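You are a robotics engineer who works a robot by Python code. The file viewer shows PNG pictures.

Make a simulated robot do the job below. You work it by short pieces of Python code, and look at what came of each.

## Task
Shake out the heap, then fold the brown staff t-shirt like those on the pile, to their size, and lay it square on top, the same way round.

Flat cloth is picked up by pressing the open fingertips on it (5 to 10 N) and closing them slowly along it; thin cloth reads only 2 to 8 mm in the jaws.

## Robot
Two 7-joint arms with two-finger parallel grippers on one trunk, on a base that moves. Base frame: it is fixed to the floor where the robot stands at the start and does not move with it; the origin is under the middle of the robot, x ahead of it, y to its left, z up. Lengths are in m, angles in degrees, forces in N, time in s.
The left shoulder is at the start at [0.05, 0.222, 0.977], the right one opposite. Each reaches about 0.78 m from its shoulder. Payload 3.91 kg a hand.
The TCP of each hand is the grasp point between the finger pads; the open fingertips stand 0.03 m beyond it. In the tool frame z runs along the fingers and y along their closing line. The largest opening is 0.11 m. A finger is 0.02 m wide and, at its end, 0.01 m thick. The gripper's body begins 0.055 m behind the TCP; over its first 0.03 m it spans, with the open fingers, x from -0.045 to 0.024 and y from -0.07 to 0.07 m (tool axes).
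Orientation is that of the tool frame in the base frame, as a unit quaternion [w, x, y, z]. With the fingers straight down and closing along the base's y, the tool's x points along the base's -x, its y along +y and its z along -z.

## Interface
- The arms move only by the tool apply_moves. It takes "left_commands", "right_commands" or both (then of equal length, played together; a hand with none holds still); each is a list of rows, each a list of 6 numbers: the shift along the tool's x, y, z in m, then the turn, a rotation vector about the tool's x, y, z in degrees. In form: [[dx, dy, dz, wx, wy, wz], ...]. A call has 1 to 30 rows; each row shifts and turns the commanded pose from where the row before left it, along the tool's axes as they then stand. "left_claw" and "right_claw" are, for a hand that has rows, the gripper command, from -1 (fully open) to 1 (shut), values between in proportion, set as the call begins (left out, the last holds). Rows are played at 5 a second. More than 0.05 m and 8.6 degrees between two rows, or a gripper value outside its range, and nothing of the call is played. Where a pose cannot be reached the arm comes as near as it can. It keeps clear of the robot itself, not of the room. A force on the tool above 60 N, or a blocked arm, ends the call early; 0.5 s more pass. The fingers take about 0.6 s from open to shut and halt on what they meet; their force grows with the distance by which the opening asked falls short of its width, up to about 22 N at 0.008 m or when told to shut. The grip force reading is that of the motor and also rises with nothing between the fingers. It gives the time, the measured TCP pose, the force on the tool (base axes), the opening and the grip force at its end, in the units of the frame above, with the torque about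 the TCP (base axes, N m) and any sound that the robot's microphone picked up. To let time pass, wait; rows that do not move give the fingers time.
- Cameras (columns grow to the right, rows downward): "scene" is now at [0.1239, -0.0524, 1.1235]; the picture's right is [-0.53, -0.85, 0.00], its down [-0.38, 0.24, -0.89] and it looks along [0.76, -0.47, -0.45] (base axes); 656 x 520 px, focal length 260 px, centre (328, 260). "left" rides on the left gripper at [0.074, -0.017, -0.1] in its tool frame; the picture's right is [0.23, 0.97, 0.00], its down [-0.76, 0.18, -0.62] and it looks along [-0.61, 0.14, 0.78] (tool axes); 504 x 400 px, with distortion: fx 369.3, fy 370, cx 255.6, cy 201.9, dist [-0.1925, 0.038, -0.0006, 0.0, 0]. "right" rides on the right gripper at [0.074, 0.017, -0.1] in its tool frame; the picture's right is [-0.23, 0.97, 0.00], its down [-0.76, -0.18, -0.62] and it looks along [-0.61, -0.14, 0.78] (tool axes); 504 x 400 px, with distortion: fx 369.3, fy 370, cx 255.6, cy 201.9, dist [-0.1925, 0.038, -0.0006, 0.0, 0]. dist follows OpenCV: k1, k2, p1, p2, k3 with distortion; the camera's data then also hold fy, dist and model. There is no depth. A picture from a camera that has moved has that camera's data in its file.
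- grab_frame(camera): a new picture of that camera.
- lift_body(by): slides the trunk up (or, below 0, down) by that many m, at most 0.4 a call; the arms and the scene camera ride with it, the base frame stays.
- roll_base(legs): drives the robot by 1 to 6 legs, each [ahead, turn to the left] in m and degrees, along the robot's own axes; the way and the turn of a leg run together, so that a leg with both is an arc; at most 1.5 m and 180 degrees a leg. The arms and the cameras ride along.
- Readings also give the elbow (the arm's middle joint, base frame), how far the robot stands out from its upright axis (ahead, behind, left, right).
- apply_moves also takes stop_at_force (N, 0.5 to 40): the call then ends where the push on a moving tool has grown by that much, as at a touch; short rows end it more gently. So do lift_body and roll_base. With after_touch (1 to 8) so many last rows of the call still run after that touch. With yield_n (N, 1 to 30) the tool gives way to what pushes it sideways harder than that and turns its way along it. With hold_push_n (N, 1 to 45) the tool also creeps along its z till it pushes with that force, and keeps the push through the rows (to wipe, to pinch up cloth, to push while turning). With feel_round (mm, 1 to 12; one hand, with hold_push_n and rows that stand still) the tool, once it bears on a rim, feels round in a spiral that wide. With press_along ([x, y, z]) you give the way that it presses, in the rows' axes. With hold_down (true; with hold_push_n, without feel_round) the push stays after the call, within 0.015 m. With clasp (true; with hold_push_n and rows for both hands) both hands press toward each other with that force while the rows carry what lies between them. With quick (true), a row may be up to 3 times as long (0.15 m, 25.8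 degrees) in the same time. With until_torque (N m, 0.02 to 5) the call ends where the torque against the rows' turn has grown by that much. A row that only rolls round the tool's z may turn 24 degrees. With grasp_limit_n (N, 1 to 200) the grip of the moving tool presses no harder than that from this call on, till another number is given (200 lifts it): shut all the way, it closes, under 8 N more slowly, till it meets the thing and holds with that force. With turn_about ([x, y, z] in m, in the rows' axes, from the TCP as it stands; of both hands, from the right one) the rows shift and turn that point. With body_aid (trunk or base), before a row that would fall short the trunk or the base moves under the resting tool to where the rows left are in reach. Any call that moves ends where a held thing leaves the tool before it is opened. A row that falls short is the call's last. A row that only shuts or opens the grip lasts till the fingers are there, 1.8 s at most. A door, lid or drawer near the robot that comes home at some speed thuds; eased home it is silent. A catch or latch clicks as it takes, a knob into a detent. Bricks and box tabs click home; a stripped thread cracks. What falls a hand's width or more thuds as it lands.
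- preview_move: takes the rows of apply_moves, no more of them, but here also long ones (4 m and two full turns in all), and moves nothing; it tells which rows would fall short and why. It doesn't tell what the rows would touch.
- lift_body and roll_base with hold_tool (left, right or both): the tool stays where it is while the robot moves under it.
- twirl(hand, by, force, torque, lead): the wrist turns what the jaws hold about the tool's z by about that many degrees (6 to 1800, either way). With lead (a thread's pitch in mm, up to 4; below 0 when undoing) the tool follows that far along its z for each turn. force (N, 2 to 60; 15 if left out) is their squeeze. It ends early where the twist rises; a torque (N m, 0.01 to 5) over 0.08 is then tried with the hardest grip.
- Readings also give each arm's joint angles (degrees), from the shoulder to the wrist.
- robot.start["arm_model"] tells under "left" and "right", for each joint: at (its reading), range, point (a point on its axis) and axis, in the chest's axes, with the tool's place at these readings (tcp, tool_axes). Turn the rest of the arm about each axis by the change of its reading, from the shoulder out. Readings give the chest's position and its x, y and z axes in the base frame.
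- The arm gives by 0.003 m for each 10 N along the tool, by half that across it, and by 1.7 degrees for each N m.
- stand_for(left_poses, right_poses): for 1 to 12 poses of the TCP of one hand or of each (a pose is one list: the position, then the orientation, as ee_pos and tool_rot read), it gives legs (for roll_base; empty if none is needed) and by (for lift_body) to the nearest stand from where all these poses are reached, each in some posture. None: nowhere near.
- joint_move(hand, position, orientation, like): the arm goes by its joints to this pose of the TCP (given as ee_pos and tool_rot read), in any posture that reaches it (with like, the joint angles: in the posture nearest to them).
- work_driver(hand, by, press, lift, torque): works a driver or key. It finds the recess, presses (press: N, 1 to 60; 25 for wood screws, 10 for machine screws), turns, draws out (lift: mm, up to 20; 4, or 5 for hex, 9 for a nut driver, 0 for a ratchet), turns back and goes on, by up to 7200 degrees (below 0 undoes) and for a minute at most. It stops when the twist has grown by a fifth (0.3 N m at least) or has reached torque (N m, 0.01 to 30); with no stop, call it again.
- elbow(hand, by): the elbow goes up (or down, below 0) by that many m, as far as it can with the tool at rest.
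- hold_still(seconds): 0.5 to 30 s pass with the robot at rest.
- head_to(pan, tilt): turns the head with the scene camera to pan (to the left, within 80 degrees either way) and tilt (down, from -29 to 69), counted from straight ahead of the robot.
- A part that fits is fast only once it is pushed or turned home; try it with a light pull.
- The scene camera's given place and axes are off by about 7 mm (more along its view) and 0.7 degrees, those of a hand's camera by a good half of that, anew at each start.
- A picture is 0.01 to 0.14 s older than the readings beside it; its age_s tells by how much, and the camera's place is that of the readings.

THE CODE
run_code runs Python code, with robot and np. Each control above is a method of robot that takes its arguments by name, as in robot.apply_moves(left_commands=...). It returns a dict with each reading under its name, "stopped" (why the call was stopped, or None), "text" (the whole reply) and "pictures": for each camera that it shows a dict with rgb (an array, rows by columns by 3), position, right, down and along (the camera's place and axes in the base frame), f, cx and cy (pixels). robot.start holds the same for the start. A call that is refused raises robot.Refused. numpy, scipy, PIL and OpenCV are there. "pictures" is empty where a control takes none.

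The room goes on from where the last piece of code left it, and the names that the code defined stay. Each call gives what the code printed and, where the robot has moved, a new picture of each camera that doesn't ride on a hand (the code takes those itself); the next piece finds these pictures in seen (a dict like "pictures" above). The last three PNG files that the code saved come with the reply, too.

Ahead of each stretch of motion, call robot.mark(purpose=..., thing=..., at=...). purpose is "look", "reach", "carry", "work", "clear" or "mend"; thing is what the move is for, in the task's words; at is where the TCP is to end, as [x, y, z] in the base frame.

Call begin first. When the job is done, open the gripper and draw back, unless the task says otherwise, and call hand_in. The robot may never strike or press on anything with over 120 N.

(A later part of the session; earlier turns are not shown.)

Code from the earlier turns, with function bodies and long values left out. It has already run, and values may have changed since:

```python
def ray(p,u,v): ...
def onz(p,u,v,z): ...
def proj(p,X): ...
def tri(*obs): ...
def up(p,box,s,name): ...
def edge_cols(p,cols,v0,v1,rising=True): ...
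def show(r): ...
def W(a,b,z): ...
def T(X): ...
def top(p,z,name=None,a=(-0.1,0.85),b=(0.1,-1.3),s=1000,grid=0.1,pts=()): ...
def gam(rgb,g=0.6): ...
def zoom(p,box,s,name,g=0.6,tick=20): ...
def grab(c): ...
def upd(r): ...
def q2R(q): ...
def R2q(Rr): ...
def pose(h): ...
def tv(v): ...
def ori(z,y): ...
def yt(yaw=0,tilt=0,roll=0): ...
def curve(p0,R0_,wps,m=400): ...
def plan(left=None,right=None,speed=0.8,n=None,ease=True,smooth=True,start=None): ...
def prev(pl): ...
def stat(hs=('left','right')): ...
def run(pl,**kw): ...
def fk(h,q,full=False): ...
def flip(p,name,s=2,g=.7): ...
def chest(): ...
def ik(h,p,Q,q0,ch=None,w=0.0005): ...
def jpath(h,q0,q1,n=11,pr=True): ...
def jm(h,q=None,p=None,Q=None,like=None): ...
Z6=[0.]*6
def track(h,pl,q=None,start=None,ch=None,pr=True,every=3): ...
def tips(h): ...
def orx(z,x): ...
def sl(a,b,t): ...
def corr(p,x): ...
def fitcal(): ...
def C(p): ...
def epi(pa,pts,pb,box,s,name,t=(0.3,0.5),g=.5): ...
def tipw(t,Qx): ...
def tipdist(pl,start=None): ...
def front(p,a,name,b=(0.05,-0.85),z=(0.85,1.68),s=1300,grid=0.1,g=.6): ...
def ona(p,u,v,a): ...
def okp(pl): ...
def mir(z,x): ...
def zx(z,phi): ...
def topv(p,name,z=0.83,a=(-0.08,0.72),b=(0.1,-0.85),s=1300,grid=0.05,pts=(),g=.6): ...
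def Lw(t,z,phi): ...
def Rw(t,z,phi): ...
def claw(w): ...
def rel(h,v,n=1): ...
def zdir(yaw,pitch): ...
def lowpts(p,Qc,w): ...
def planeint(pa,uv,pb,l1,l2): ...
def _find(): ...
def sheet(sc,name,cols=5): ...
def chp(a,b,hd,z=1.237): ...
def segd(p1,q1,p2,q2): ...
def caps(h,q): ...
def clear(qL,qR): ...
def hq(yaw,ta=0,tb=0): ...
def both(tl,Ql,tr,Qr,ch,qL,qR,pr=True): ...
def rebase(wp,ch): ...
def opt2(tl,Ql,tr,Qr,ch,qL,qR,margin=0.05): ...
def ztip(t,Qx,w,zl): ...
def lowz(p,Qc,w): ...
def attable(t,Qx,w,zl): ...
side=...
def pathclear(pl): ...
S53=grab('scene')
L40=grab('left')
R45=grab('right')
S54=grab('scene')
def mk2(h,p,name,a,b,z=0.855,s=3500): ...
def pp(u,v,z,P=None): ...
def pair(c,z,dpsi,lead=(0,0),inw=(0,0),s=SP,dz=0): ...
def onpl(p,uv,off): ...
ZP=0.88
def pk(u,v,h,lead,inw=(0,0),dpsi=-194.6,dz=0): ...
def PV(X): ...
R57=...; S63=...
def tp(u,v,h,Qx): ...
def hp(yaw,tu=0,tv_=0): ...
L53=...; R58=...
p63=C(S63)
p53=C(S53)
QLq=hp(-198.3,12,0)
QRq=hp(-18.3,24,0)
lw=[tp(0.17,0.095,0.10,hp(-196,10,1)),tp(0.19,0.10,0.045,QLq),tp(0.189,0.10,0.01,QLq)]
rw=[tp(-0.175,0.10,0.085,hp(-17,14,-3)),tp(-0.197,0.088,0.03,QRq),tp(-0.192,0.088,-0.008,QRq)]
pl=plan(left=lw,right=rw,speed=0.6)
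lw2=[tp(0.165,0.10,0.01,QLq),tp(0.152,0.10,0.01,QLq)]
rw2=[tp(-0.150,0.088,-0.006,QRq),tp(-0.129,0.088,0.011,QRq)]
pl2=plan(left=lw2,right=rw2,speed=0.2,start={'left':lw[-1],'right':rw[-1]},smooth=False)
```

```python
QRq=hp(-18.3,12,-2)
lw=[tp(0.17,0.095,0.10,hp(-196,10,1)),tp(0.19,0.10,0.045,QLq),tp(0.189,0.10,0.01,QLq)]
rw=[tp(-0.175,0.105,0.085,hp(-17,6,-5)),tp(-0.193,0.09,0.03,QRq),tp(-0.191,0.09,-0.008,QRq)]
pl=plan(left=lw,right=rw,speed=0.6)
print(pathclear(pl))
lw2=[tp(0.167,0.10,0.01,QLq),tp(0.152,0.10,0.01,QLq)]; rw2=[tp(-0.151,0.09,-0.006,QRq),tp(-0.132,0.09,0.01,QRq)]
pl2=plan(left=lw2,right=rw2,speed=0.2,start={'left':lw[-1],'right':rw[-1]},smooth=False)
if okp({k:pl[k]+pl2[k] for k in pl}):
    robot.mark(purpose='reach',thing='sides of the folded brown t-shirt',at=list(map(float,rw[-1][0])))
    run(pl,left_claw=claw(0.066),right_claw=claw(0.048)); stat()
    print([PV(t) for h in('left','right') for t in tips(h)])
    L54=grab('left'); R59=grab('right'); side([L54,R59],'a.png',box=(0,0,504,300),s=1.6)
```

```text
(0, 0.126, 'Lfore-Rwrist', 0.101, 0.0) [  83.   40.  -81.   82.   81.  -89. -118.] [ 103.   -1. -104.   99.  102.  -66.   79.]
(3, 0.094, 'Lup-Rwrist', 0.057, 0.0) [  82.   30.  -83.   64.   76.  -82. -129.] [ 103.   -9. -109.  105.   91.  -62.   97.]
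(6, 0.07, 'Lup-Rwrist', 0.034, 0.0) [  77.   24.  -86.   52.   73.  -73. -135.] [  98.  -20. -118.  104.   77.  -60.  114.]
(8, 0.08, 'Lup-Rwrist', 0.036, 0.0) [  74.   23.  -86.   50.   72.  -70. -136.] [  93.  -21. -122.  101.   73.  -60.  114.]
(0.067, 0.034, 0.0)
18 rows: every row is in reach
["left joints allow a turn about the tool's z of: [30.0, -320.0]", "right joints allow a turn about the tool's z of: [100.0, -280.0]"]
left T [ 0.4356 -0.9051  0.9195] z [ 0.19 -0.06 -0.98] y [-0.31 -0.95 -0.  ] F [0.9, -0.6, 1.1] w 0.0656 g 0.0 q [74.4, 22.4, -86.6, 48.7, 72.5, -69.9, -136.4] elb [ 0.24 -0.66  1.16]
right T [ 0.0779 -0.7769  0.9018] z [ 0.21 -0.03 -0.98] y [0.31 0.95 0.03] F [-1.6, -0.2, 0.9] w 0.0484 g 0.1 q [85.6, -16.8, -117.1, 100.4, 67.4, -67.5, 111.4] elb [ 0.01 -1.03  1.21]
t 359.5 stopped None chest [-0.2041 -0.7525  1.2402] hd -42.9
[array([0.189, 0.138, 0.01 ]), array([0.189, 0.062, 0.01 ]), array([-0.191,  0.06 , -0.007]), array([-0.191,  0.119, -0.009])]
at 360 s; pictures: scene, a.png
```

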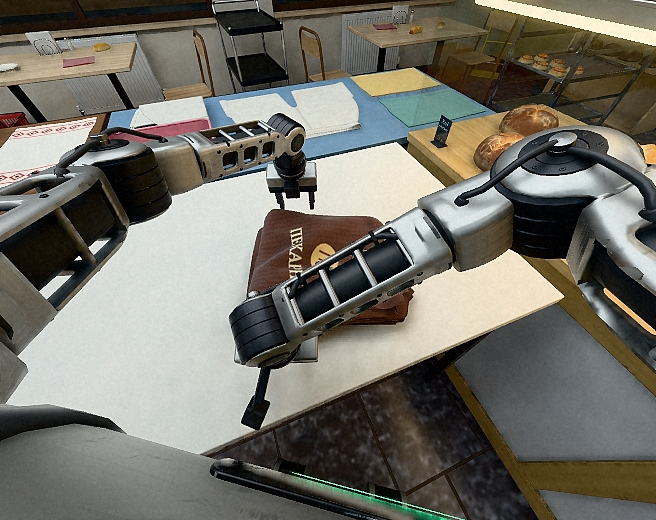

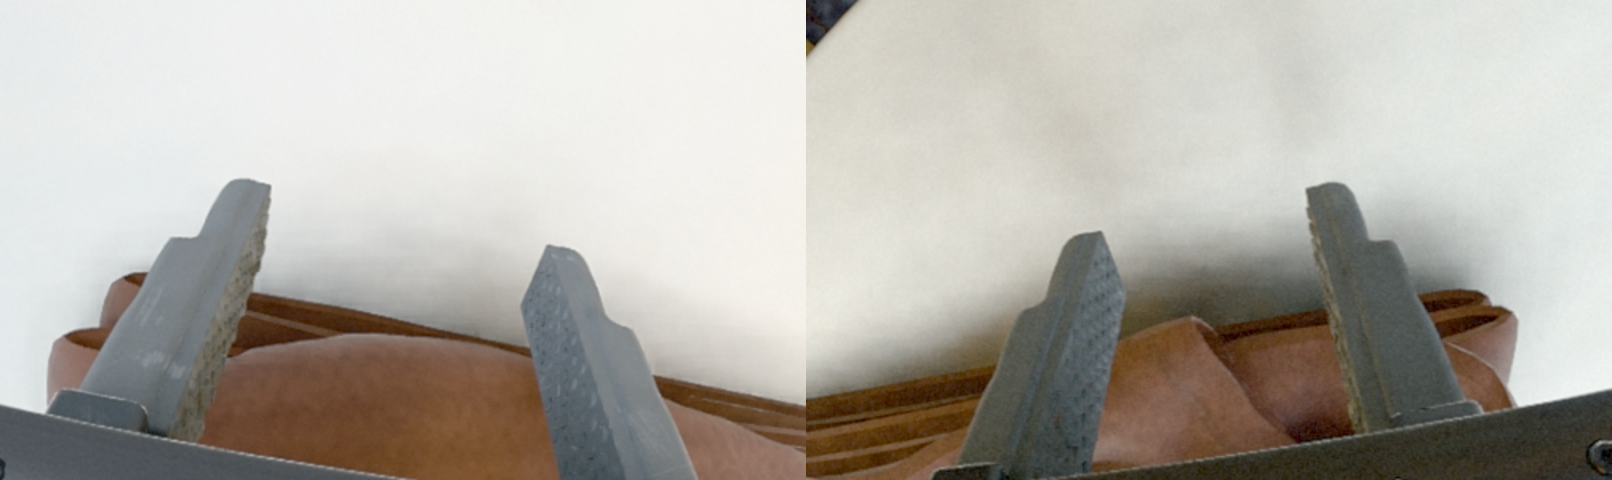

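```python
lw2=[tp(0.167,0.10,0.01,QLq),tp(0.152,0.10,0.01,QLq)]; rw2=[tp(-0.151,0.084,-0.006,QRq),tp(-0.132,0.084,0.011,QRq)]
pl2=plan(left=lw2,right=rw2,speed=0.2,smooth=False)
if okp(pl2):
    robot.mark(purpose='work',thing='sides of the folded brown t-shirt',at=list(map(float,rw2[-1][0])))
    run(pl2,left_claw=claw(0.046),right_claw=claw(0.04)); stat()
    print([PV(t) for h in('left','right') for t in tips(h)])
    L55=grab('left'); R60=grab('right'); side([L55,R60],'a.png',box=(0,0,504,300),s=1.6)
    S65=grab('scene'); zoom(S65,(225,170,425,350),5.5,'b.png',g=0.45,tick=10)
```

```text
9 rows: every row is in reach
["left joints allow a turn about the tool's z of: [40.0, -320.0]", "right joints allow a turn about the tool's z of: [110.0, -270.0]"]
left T [ 0.4008 -0.8935  0.9194] z [ 0.2  -0.06 -0.98] y [-0.31 -0.95 -0.  ] F [1.9, -0.9, 1.2] w 0.0455 g 0.0 q [73.7, 29.3, -87.5, 65.0, 69.7, -71.8, -126.6] elb [ 0.25 -0.62  1.16]
right T [ 0.1361 -0.7912  0.9205] z [ 0.21 -0.03 -0.98] y [0.31 0.95 0.03] F [-0.9, 0.7, 0.0] w 0.0404 g 0.1 q [84.5, -14.6, -111.0, 90.6, 71.2, -69.7, 97.4] elb [ 0.   -1.04  1.2 ]
t 361.9 stopped None chest [-0.2041 -0.7525  1.2385] hd -42.9
[array([0.152, 0.127, 0.01 ]), array([0.152, 0.072, 0.01 ]), array([-0.131,  0.06 ,  0.012]), array([-0.131,  0.11 ,  0.01 ])]
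at 362 s; pictures: scene, a.png, b.png
```

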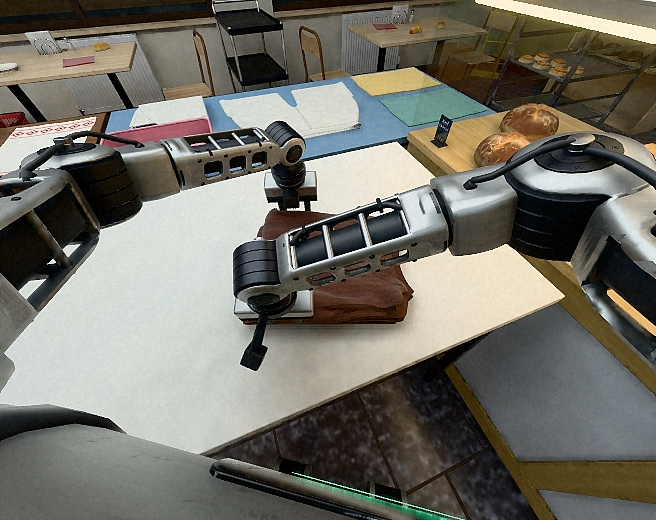

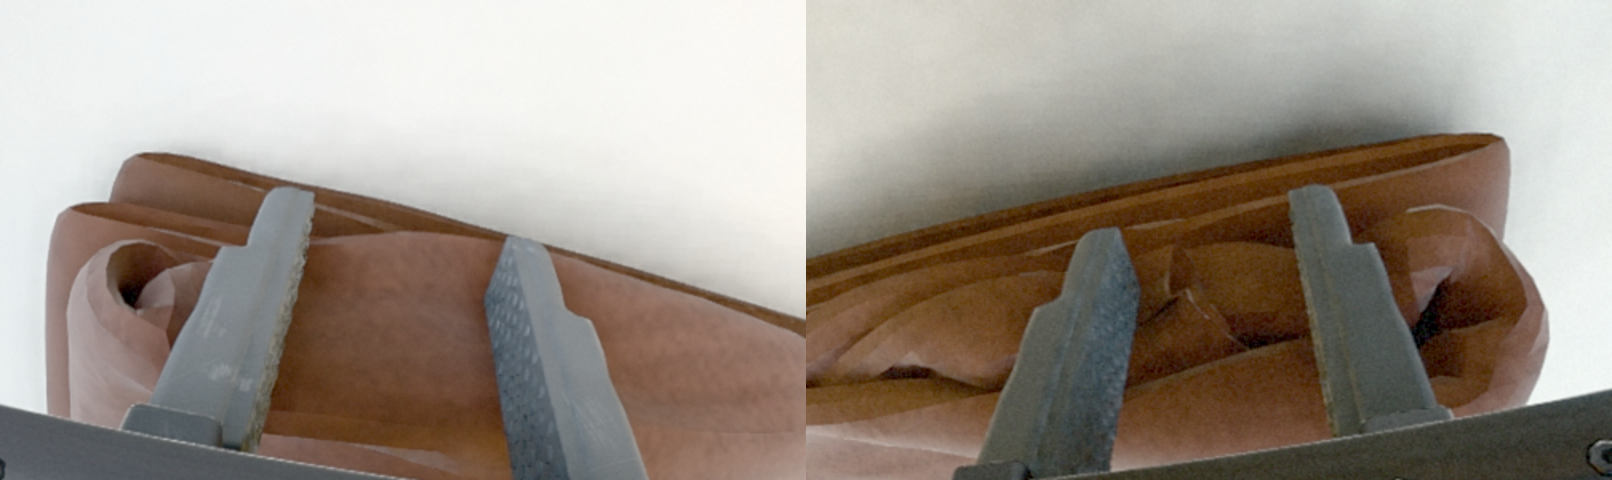

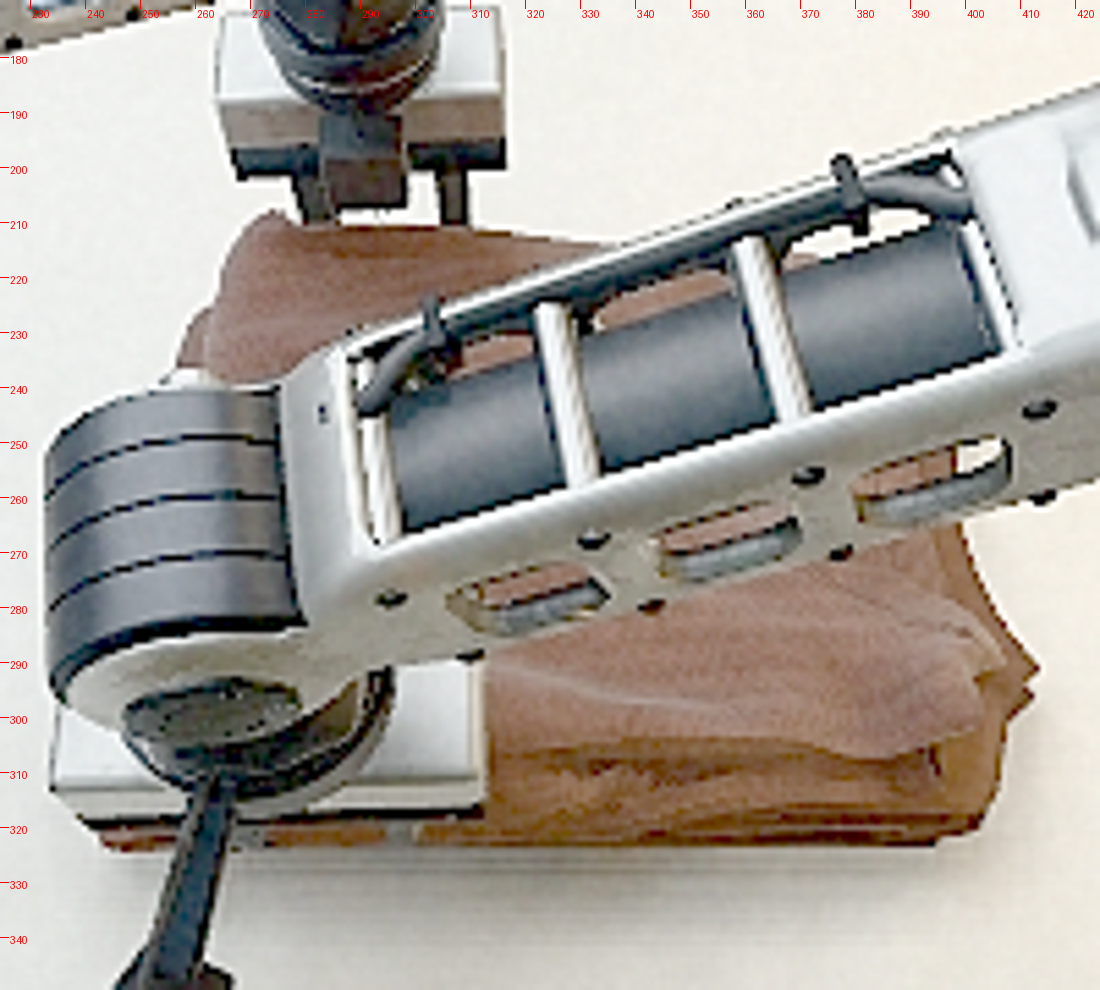

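```python
lw=[tp(0.172,0.10,0.018,QLq),tp(0.17,0.09,0.075,hp(-198.3,9,0)),tp(0.115,0.075,0.115,hp(-198.3,4,0))]
rw=[tp(-0.156,0.084,0.018,QRq),tp(-0.158,0.082,0.075,hp(-18.3,8,-2)),tp(-0.115,0.078,0.115,hp(-18.3,3,-2))]
pl=plan(left=lw,right=rw,speed=0.5)
print(pathclear(pl))
if okp(pl):
    robot.mark(purpose='reach',thing='folded end of the brown t-shirt',at=list(map(float,rw[-1][0])))
    n=len(pl['left_commands']); k=n-4
    run({h:v[:k] for h,v in pl.items()}); L56=grab('left'); R61=grab('right')
    run({h:v[k:] for h,v in pl.items()},left_claw=claw(0.06),right_claw=claw(0.06)); stat()
    L57=grab('left'); R62=grab('right'); side([L56,R61,L57,R62],'a.png',box=(0,0,504,300),s=1.6)
    S66=grab('scene'); ps=C(S66); zoom(S66,(225,170,425,350),5.5,'b.png',g=0.45,tick=10)
```

```text
(0, 0.077, 'Lup-Rwrist', 0.085, 0.0) [  74.   28.  -87.   62.   70.  -72. -128.] [  85.  -15. -111.   93.   71.  -70.   99.]
(3, 0.06, 'Lup-Rwrist', 0.075, 0.0) [  78.   28.  -85.   59.   74.  -77. -133.] [  89.  -14. -105.   97.   77.  -75.   99.]
(6, 0.072, 'Lup-Rwrist', 0.104, 0.0) [  82.   34.  -83.   69.   79.  -86. -130.] [ 91. -13. -98.  90.  87. -80.  89.]
(8, 0.073, 'Lfore-Rwrist', 0.119, 0.0) [  83.   37.  -83.   77.   81.  -89. -127.] [ 92. -14. -96.  84.  90. -82.  83.]
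(0.058, 0.071, 0.0)
9 rows: every row is in reach
["left joints allow a turn about the tool's z of: [40.0, -310.0]", "right joints allow a turn about the tool's z of: [90.0, -270.0]"]
["left joints allow a turn about the tool's z of: [40.0, -300.0]", "right joints allow a turn about the tool's z of: [90.0, -250.0]"]
left T [ 0.3767 -0.8588  1.0247] z [ 0.07 -0.02 -1.  ] y [-0.31 -0.95  0.  ] F [0.5, -1.1, 0.0] w 0.0596 g 0.1 q [83.2, 37.6, -83.5, 77.1, 80.8, -88.5, -126.3] elb [ 0.25 -0.59  1.21]
right T [ 0.1572 -0.7905  1.0246] z [ 0.07  0.02 -1.  ] y [0.31 0.95 0.04] F [-1.3, 0.7, 0.0] w 0.0604 g 0.0 q [92.0, -13.7, -96.2, 84.2, 89.7, -81.1, 83.4] elb [ 0.01 -1.04  1.25]
t 365.5 stopped None chest [-0.2042 -0.7525  1.2379] hd -42.9
at 365 s; pictures: scene, a.png, b.png
```

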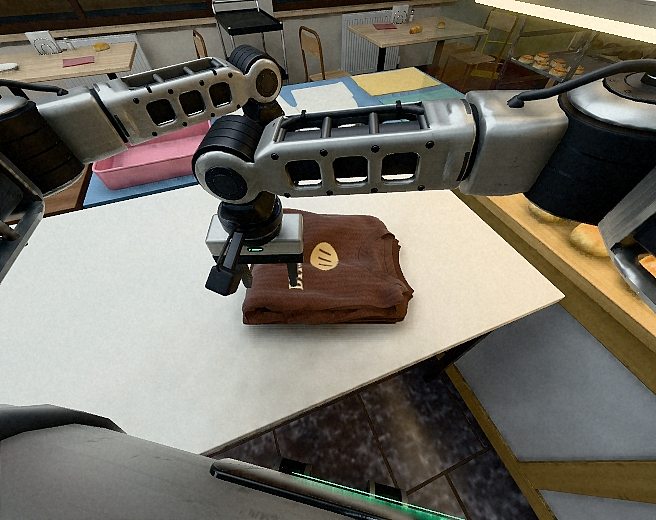

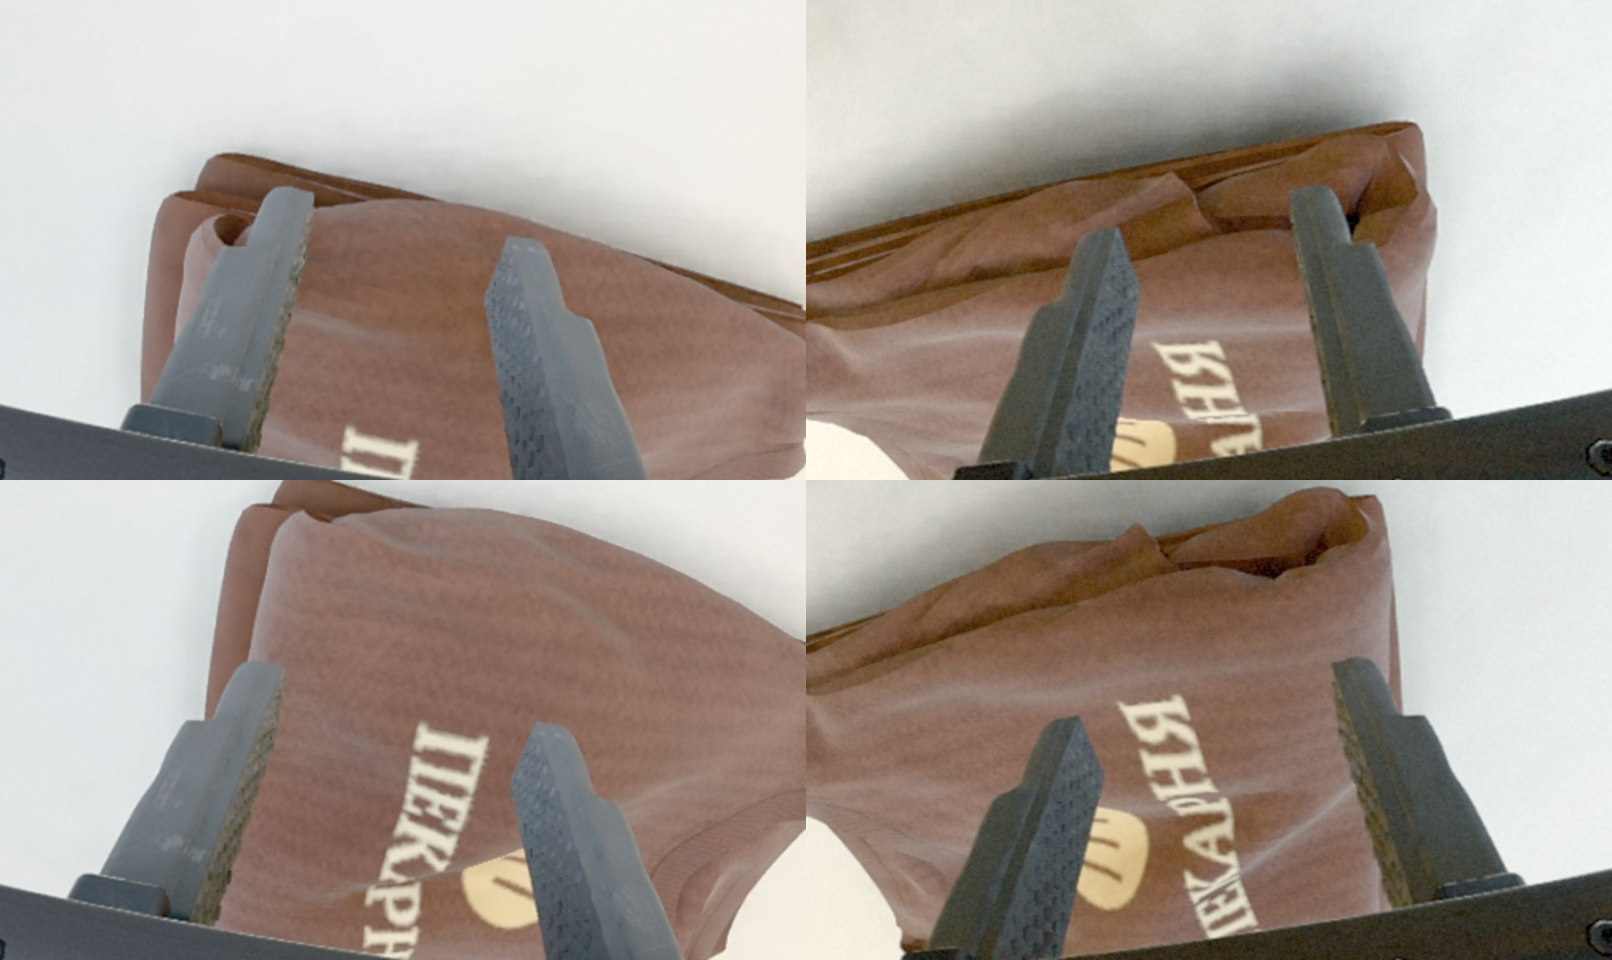

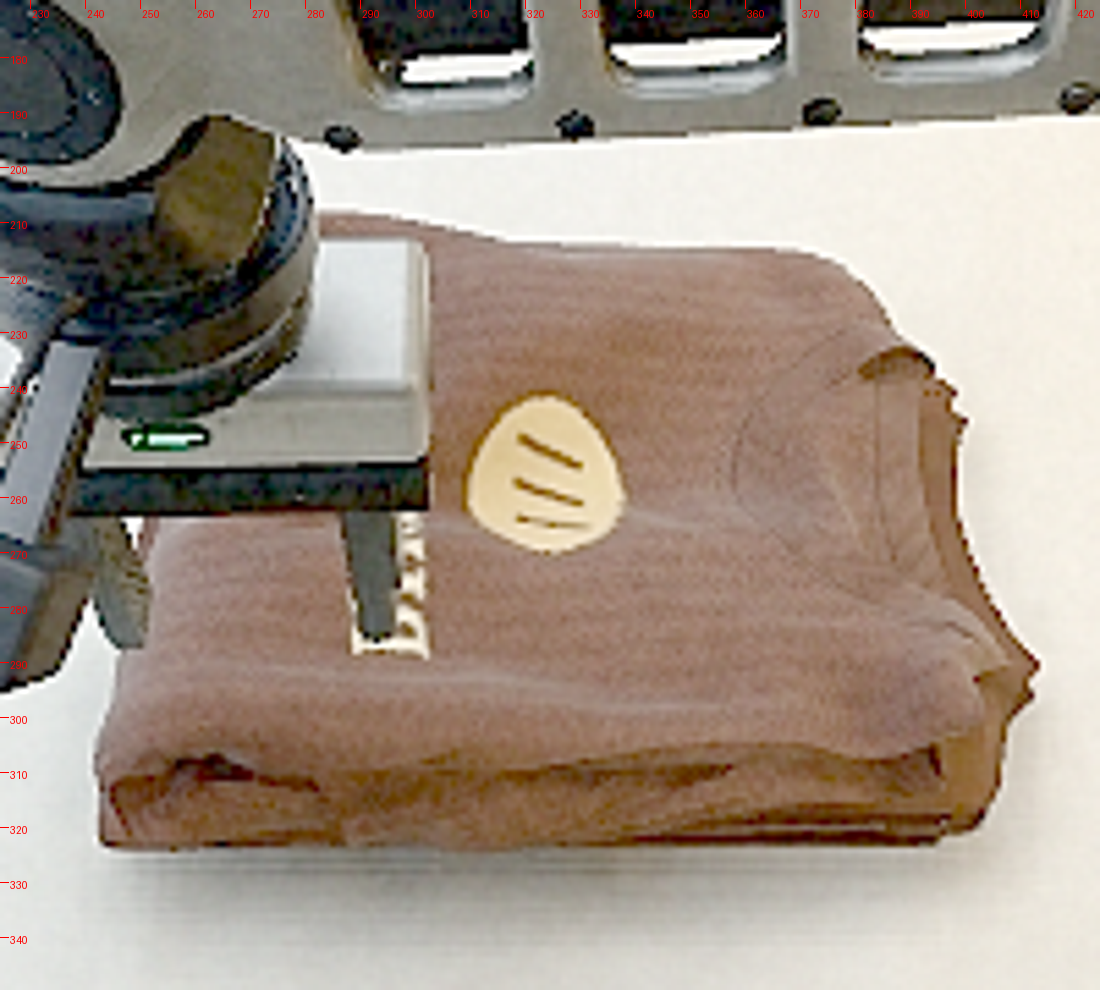

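```python
f=lambda x,y,right,row: ((x-806*right)/1.6,(y-480*row)/1.6)
for nm,obs in (('Ya collar',((R62,*f(1119,703,1,1)),(ps,302,289))),('Ya fold',((R62,*f(1183,696,1,1)),(ps,288.5,289))),('P collar',((L57,*f(489,736,0,1)),(L56,*f(419,441,0,0)))),('P fold',((L57,*f(420,724,0,1)),(L56,*f(345,426,0,0)))),('cuff',((R62,*f(1136,523,1,1)),(R61,*f(1172,173,1,0)))),('far fold corner',((L57,*f(303,511,0,1)),(L56,*f(222,215,0,0)))),('pile fl',((L57,*f(247,506,0,1)),(L56,*f(168,194,0,0))))):
    X,e=tri(*obs); print(nm,PV(X),np.round(e,4))
for nm,p_,uv in (('far edge',L57,f(460,508,0,1)),('fe2',L57,f(600,536,0,1)),('fe3',L57,f(750,605,0,1)),('fold',L57,f(258,620,0,1)),('pile fold',L57,f(216,620,0,1)),('near bottom',R62,f(1330,488,1,1)),('nb2',R62,f(1040,543,1,1)),('near top',R62,f(1190,570,1,1)),('near fold',R62,f(1390,560,1,1))):
    print(nm,[PV(onz(p_,*uv,ZP+h))[:2].tolist() for h in(-0.005,0.01,0.025,0.04)])
```

```text
Ya collar [-0.083  0.119  0.037] [0.0013 0.0013]
Ya fold [-0.081  0.093  0.038] [0.0023 0.0023]
P collar [0.083 0.113 0.052] [0.0001 0.0001]
P fold [0.079 0.087 0.046] [0.0007 0.0007]
cuff [-0.143  0.095  0.016] [0.0004 0.0004]
far fold corner [0.143 0.029 0.022] [0.0007 0.0007]
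pile fl [ 0.137  0.003 -0.004] [0.0001 0.0001]
far edge [[0.154, 0.088], [0.156, 0.086], [0.157, 0.084], [0.158, 0.082]]
fe2 [[0.159, 0.148], [0.16, 0.143], [0.161, 0.137], [0.162, 0.132]]
fe3 [[0.152, 0.23], [0.153, 0.22], [0.155, 0.21], [0.156, 0.199]]
fold [[0.089, 0.013], [0.094, 0.016], [0.1, 0.018], [0.105, 0.021]]
pile fold [[0.086, -0.006], [0.091, -0.002], [0.097, 0.002], [0.102, 0.005]]
near bottom [[-0.134, 0.019], [-0.138, 0.022], [-0.142, 0.024], [-0.145, 0.027]]
nb2 [[-0.141, 0.138], [-0.144, 0.134], [-0.148, 0.129], [-0.151, 0.125]]
near top [[-0.113, 0.082], [-0.118, 0.081], [-0.123, 0.079], [-0.128, 0.078]]
near fold [[-0.099, -0.003], [-0.105, 0.001], [-0.111, 0.005], [-0.117, 0.009]]
at 365 s; pictures: none, as the robot has not moved
```

```python
QLp=hp(-198.3,0,0); QRp=hp(-18.3,3,0)
lw=[tp(0.092,0.076,0.08,hp(-198.3,1,0)),tp(0.082,0.076,0.055,QLp)]; rw=[tp(-0.098,0.07,0.08,QRp),tp(-0.092,0.068,0.055,QRp)]
pl=plan(left=lw,right=rw,speed=0.5)
pl2=plan(left=[tp(0.076,0.076,0.012,QLp)],right=[tp(-0.088,0.068,0.012,QRp)],n=7,ease=False,start={'left':lw[-1],'right':rw[-1]})
print(pathclear({k:pl[k]+pl2[k] for k in pl}))
if okp({k:pl[k]+pl2[k] for k in pl}):
    robot.mark(purpose='work',thing='folded end of the brown t-shirt',at=list(map(float,tp(0.076,0.076,0.012,QLp)[0])))
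    run(pl,left_claw=claw(0.068),right_claw=claw(0.068))
    run(pl2,stop_at_force=9); stat(); print([PV(t) for h in('left','right') for t in tips(h)])
    L58=grab('left'); R63=grab('right'); side([L58,R63],'a.png',box=(0,0,504,300),s=1.6)
```

```text
(0, 0.069, 'Lfore-Rwrist', 0.123, 0.0) [  83.   38.  -84.   78.   81.  -88. -126.] [ 91. -15. -97.  82.  89. -81.  83.]
(3, 0.039, 'Lfore-Rwrist', 0.155, 0.0) [  78.   39.  -85.   80.   81.  -85. -124.] [  87.  -19. -102.   72.   87.  -78.   78.]
(6, 0.035, 'Lfore-Rwrist', 0.157, 0.0) [  76.   38.  -86.   80.   80.  -83. -124.] [  84.  -20. -104.   71.   86.  -77.   77.]
(9, 0.033, 'Lfore-Rwrist', 0.155, 0.0) [  74.   38.  -87.   79.   79.  -81. -124.] [  82.  -20. -105.   69.   85.  -75.   76.]
(11, 0.031, 'Lfore-Rwrist', 0.154, 0.0) [  73.   38.  -87.   79.   78.  -80. -124.] [  81.  -21. -106.   67.   84.  -74.   76.]
(0.031, 0.123, 0.0)
12 rows: every row is in reach
["left joints allow a turn about the tool's z of: [40.0, -300.0]", "right joints allow a turn about the tool's z of: [90.0, -250.0]"]
["left joints allow a turn about the tool's z of: [40.0, -300.0]", "right joints allow a turn about the tool's z of: [100.0, -240.0]"]
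left T [ 0.3416 -0.8493  0.9237] z [ 0.   -0.01 -1.  ] y [-0.32 -0.95  0.01] F [2.0, 0.2, 3.8] w 0.0674 g 0.0 q [72.1, 37.9, -85.6, 79.1, 77.4, -80.3, -124.2] elb [ 0.25 -0.58  1.16]
right T [ 0.1866 -0.7892  0.9228] z [ 0.04 -0.02 -1.  ] y [ 0.31  0.95 -0.  ] F [-0.7, 0.2, 5.4] w 0.0682 g 0.0 q [80.7, -20.8, -106.2, 66.9, 84.1, -74.3, 75.5] elb [ 0.01 -1.01  1.19]
t 369.0 stopped None chest [-0.2047 -0.7523  1.2381] hd -42.9
[array([0.076, 0.115, 0.014]), array([0.076, 0.038, 0.013]), array([-0.089,  0.029,  0.013]), array([-0.089,  0.107,  0.013])]
at 369 s; pictures: scene, a.png
```

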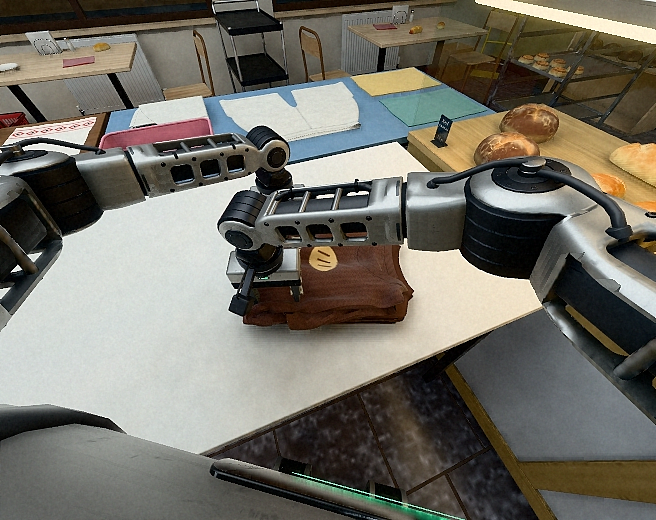

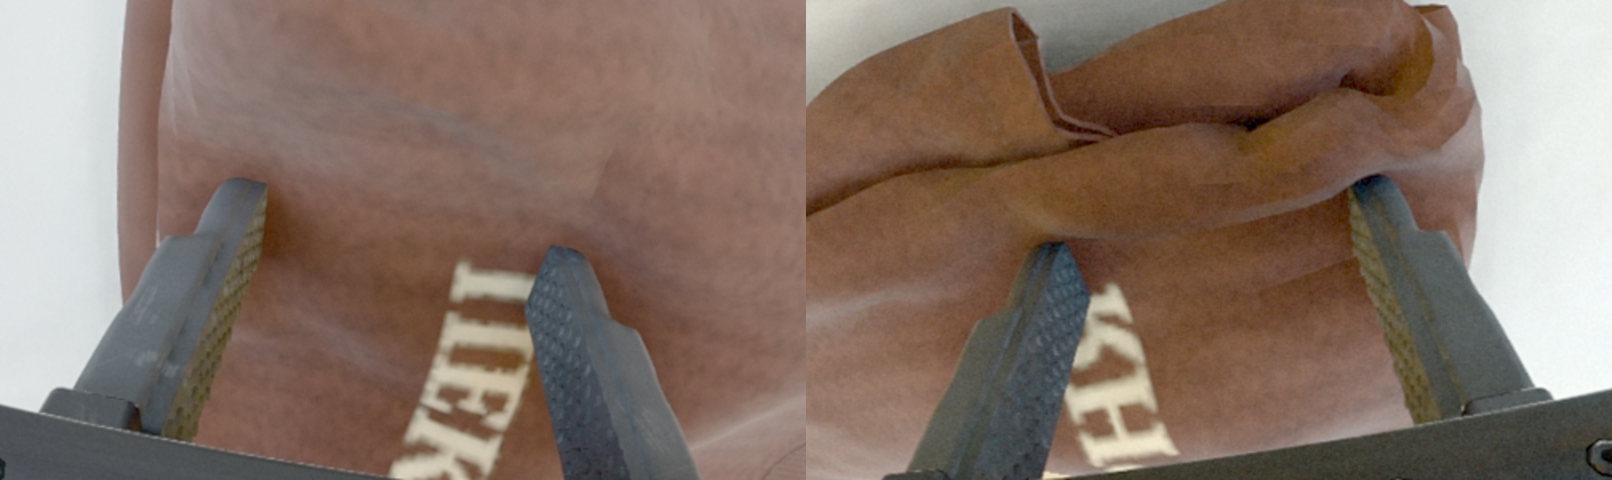

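```python
lw=[tp(0.08,0.076,0.05,QLp),tp(0.122,0.076,0.115,hp(-198.3,4,0))]; rw=[tp(-0.091,0.069,0.05,QRp),tp(-0.122,0.078,0.115,hp(-18.3,3,-2))]
pl=plan(left=lw,right=rw,speed=0.5)
if okp(pl):
    robot.mark(purpose='clear',thing='folded end of the brown t-shirt',at=list(map(float,lw[-1][0])))
    n=len(pl['left_commands']); k=n-3
    run({h:v[:k] for h,v in pl.items()}); L59=grab('left'); R64=grab('right')
    run({h:v[k:] for h,v in pl.items()}); stat()
    L60=grab('left'); R65=grab('right'); side([L59,R64,L60,R65],'a.png',box=(0,0,504,300),s=1.6)
    S67=grab('scene'); ps=C(S67); zoom(S67,(225,170,425,350),5.5,'b.png',g=0.45,tick=10)
```

```text
7 rows: every row is in reach
["left joints allow a turn about the tool's z of: [40.0, -300.0]", "right joints allow a turn about the tool's z of: [90.0, -250.0]"]
["left joints allow a turn about the tool's z of: [40.0, -300.0]", "right joints allow a turn about the tool's z of: [80.0, -250.0]"]
left T [ 0.3833 -0.8637  1.0234] z [ 0.06 -0.02 -1.  ] y [-0.31 -0.95 -0.  ] F [0.6, -0.7, 0.3] w 0.0676 g 0.1 q [82.8, 35.6, -82.8, 73.3, 80.7, -89.2, -128.1] elb [ 0.25 -0.6   1.21]
right T [ 0.1513 -0.7896  1.0237] z [ 0.06  0.02 -1.  ] y [0.31 0.95 0.03] F [-0.1, 0.3, -1.5] w 0.0684 g 0.1 q [91.8, -13.4, -96.2, 85.6, 89.4, -81.2, 84.6] elb [ 0.   -1.05  1.25]
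t 372.3 stopped None chest [-0.2041 -0.7525  1.2383] hd -42.9
at 372 s; pictures: scene, a.png, b.png
```

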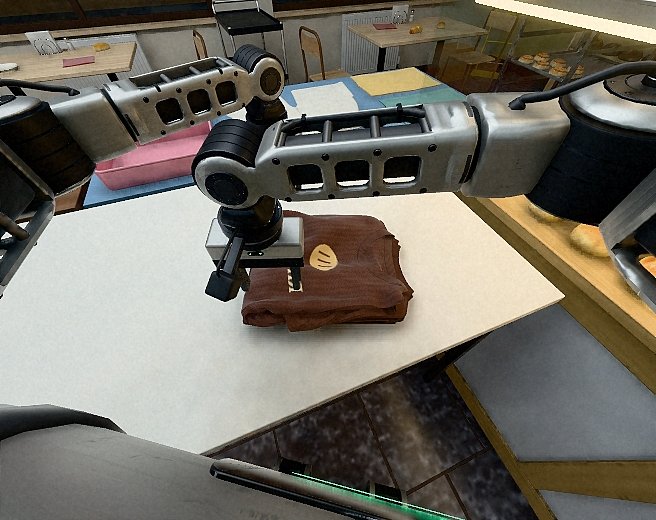

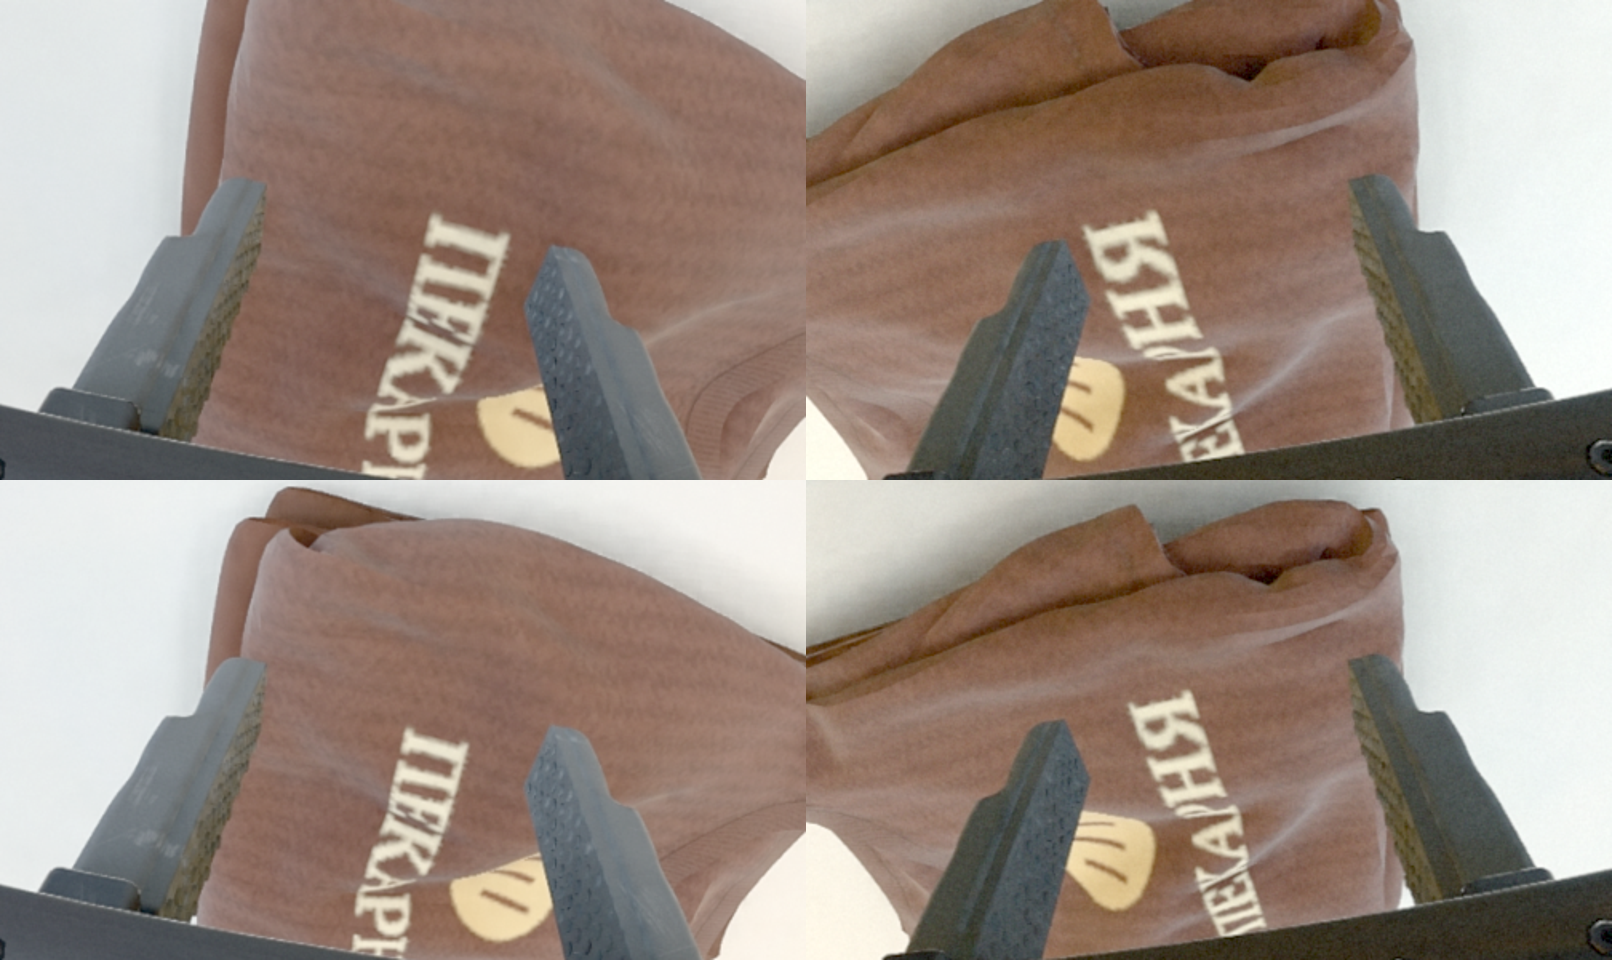

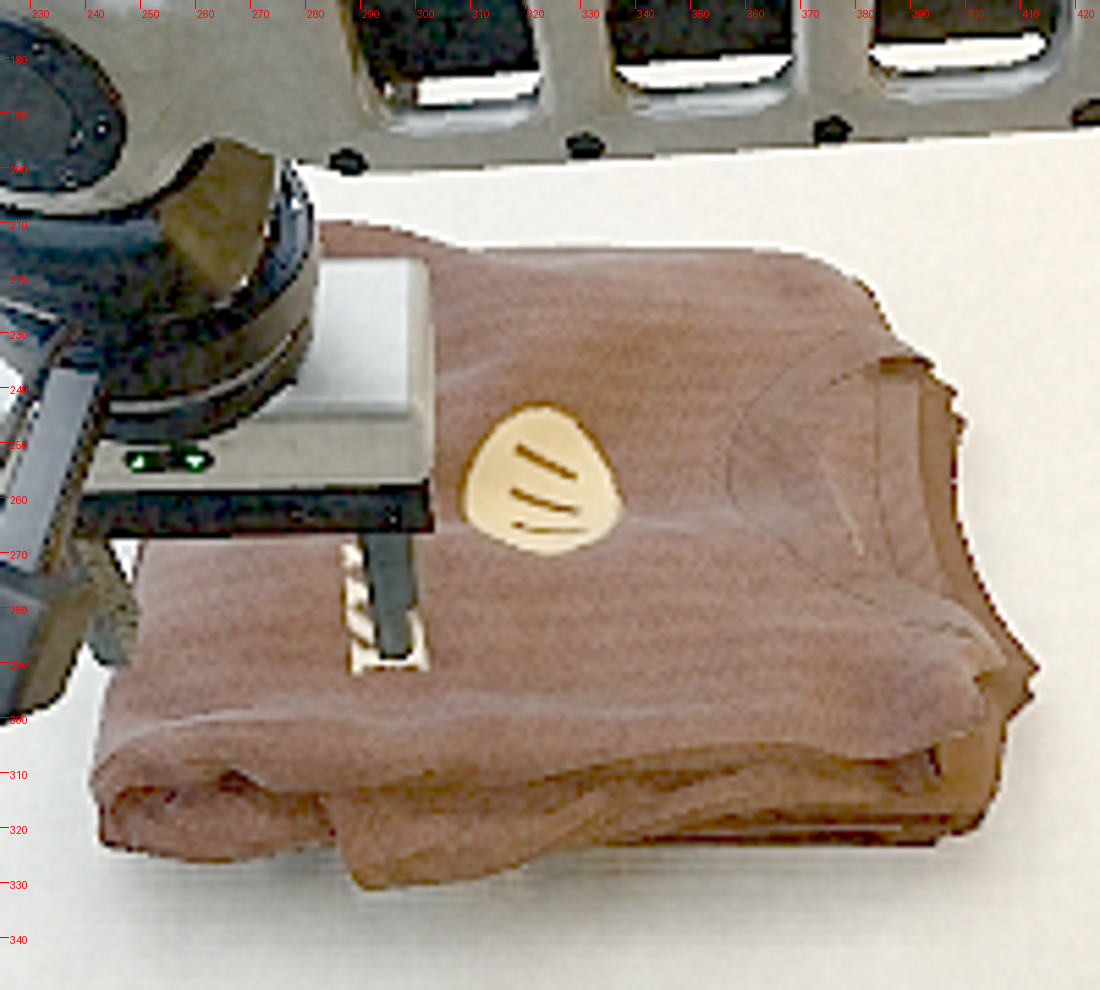

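```python
for nm,obs in (('Ya collar',((R65,*f(1130,704,1,1)),(ps,302,291.5),(R64,*f(1085,228,1,0)))),('Ya fold',((R65,*f(1190,691,1,1)),(ps,288.5,291.5),(R64,*f(1158,211,1,0)))),('P collar',((L60,*f(468,742,0,1)),(L59,*f(510,235,0,0)))),('P fold',((L60,*f(406,729,0,1)),(L59,*f(431,214,0,0)))),('cuff',((R65,*f(1134,506,1,1)),(ps,291,331)))):
    X,e=tri(*obs); print(nm,PV(X),np.round(e,4))
for nm,p_,uv in (('far edge',L60,f(470,520,0,1)),('fe2',L60,f(600,556,0,1)),('fe3',L60,f(750,632,0,1)),('fold',L60,f(250,620,0,1)),('near bottom',R65,f(1280,502,1,1)),('nb2',R65,f(1040,536,1,1)),('near top',R65,f(1190,574,1,1)),('near fold',R65,f(1398,560,1,1))):
    print(nm,[PV(onz(p_,*uv,ZP+h))[:2].tolist() for h in(-0.005,0.01,0.025,0.04)])
```

```text
Ya collar [-0.083  0.118  0.029] [0.0007 0.0018 0.0011]
Ya fold [-0.083  0.092  0.03 ] [0.0007 0.0012 0.0005]
P collar [0.082 0.11  0.044] [0.0002 0.0002]
P fold [0.082 0.085 0.044] [0.0004 0.0004]
cuff [-0.152  0.097  0.   ] [0.0004 0.0004]
far edge [[0.157, 0.094], [0.159, 0.092], [0.16, 0.09], [0.162, 0.088]]
fe2 [[0.157, 0.152], [0.159, 0.147], [0.161, 0.141], [0.163, 0.135]]
fe3 [[0.146, 0.237], [0.149, 0.226], [0.151, 0.216], [0.154, 0.205]]
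fold [[0.095, 0.012], [0.1, 0.014], [0.106, 0.017], [0.111, 0.02]]
near bottom [[-0.139, 0.041], [-0.143, 0.042], [-0.147, 0.044], [-0.151, 0.045]]
nb2 [[-0.15, 0.138], [-0.153, 0.134], [-0.156, 0.129], [-0.159, 0.125]]
near top [[-0.118, 0.083], [-0.123, 0.082], [-0.128, 0.081], [-0.133, 0.08]]
near fold [[-0.105, -0.005], [-0.111, -0.001], [-0.117, 0.003], [-0.123, 0.008]]
at 372 s; pictures: none, as the robot has not moved
```

```python
QRq=hp(-18.3,14,-2); QLm=hp(-198.3,-6,0)
lw=[tp(0.10,0.078,0.11,hp(-198.3,1,0)),tp(0.075,0.08,0.09,hp(-198.3,-3,0)),tp(0.055,0.08,0.075,QLm)]
rw=[tp(-0.165,0.083,0.085,hp(-18.3,8,-3)),tp(-0.182,0.085,0.035,QRq),tp(-0.178,0.085,-0.006,QRq)]
pl=plan(left=lw,right=rw,speed=0.55)
lw2=[tp(0.048,0.08,0.068,QLm),tp(0.04,0.08,0.06,QLm)]; rw2=[tp(-0.151,0.085,-0.005,QRq),tp(-0.127,0.085,0.011,QRq)]
pl2=plan(left=lw2,right=rw2,speed=0.2,start={'left':lw[-1],'right':rw[-1]},smooth=False)
pl3=plan(left=[tp(0.033,0.08,0.012,QLm)],n=7,ease=False,start={'left':lw2[-1]}); pl3['right_commands']=[Z6]*7
al={k:pl[k]+pl2[k]+pl3[k] for k in pl}
print(pathclear(al))
if okp(al):
    robot.mark(purpose='work',thing='cuff and ridge of the folded brown t-shirt',at=list(map(float,rw2[-1][0])))
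    run({k:pl[k]+pl2[k] for k in pl},right_claw=claw(0.046))
    run({'left_commands':pl3['left_commands']},stop_at_force=9); stat(); print([PV(t) for h in('left','right') for t in tips(h)])
    L61=grab('left'); R66=grab('right'); side([L61,R66],'a.png',box=(0,0,504,300),s=1.6)
```

```text
(0, 0.082, 'Lup-Rwrist', 0.107, 0.0) [  83.   36.  -83.   74.   81.  -89. -128.] [ 92. -13. -97.  88.  88. -81.  87.]
(3, 0.079, 'Lup-Rwrist', 0.056, 0.0) [  81.   38.  -83.   78.   83.  -91. -125.] [  90.  -13. -104.  102.   76.  -76.  103.]
(6, 0.104, 'Lup-Rwrist', 0.044, 0.0) [  78.   39.  -83.   82.   86.  -91. -123.] [  84.  -16. -114.  100.   65.  -72.  109.]
(9, 0.112, 'Lup-Rwrist', 0.055, 0.0) [  78.   39.  -83.   83.   86.  -91. -122.] [  83.  -16. -115.   97.   65.  -70.  107.]
(12, 0.114, 'Lup-Rwrist', 0.079, 0.0) [  77.   40.  -84.   84.   85.  -90. -121.] [  83.  -15. -113.   93.   67.  -70.  102.]
(15, 0.111, 'Lbody-Rwrist', 0.093, 0.0) [  76.   40.  -84.   86.   85.  -89. -120.] [  84.  -15. -111.   91.   69.  -70.   98.]
(18, 0.105, 'Lwrist-Rwrist', 0.093, 0.0) [  74.   40.  -85.   85.   83.  -87. -120.] [  84.  -15. -111.   91.   69.  -70.   98.]
(21, 0.1, 'Lwrist-Rwrist', 0.093, 0.0) [  72.   40.  -86.   85.   82.  -84. -120.] [  84.  -15. -111.   91.   69.  -70.   98.]
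(22, 0.099, 'Lwrist-Rwrist', 0.093, 0.0) [  71.   39.  -86.   84.   82.  -84. -120.] [  84.  -15. -111.   91.   69.  -70.   98.]
(0.079, 0.043, 0.0)
23 rows: every row is in reach
["left joints allow a turn about the tool's z of: [50.0, -290.0]", "right joints allow a turn about the tool's z of: [110.0, -270.0]"]
["left joints allow a turn about the tool's z of: [50.0, -290.0]"]
left T [ 0.3031 -0.8402  0.922 ] z [-0.09  0.03 -0.99] y [-0.31 -0.95 -0.  ] F [0.0, 0.3, 0.9] w 0.0676 g 0.1 q [71.4, 39.1, -86.1, 84.3, 81.2, -83.8, -120.4] elb [ 0.25 -0.57  1.16]
right T [ 0.1394 -0.7921  0.9201] z [ 0.24 -0.04 -0.97] y [0.31 0.95 0.04] F [-2.7, 0.2, -1.0] w 0.0464 g 0.1 q [82.6, -13.8, -109.9, 91.1, 67.4, -71.2, 97.7] elb [ 0.   -1.04  1.2 ]
t 378.5 stopped None chest [-0.2042 -0.7525  1.2384] hd -42.9
[array([0.034, 0.118, 0.012]), array([0.034, 0.041, 0.012]), array([-0.127,  0.056,  0.012]), array([-0.127,  0.113,  0.01 ])]
at 379 s; pictures: scene, a.png
```

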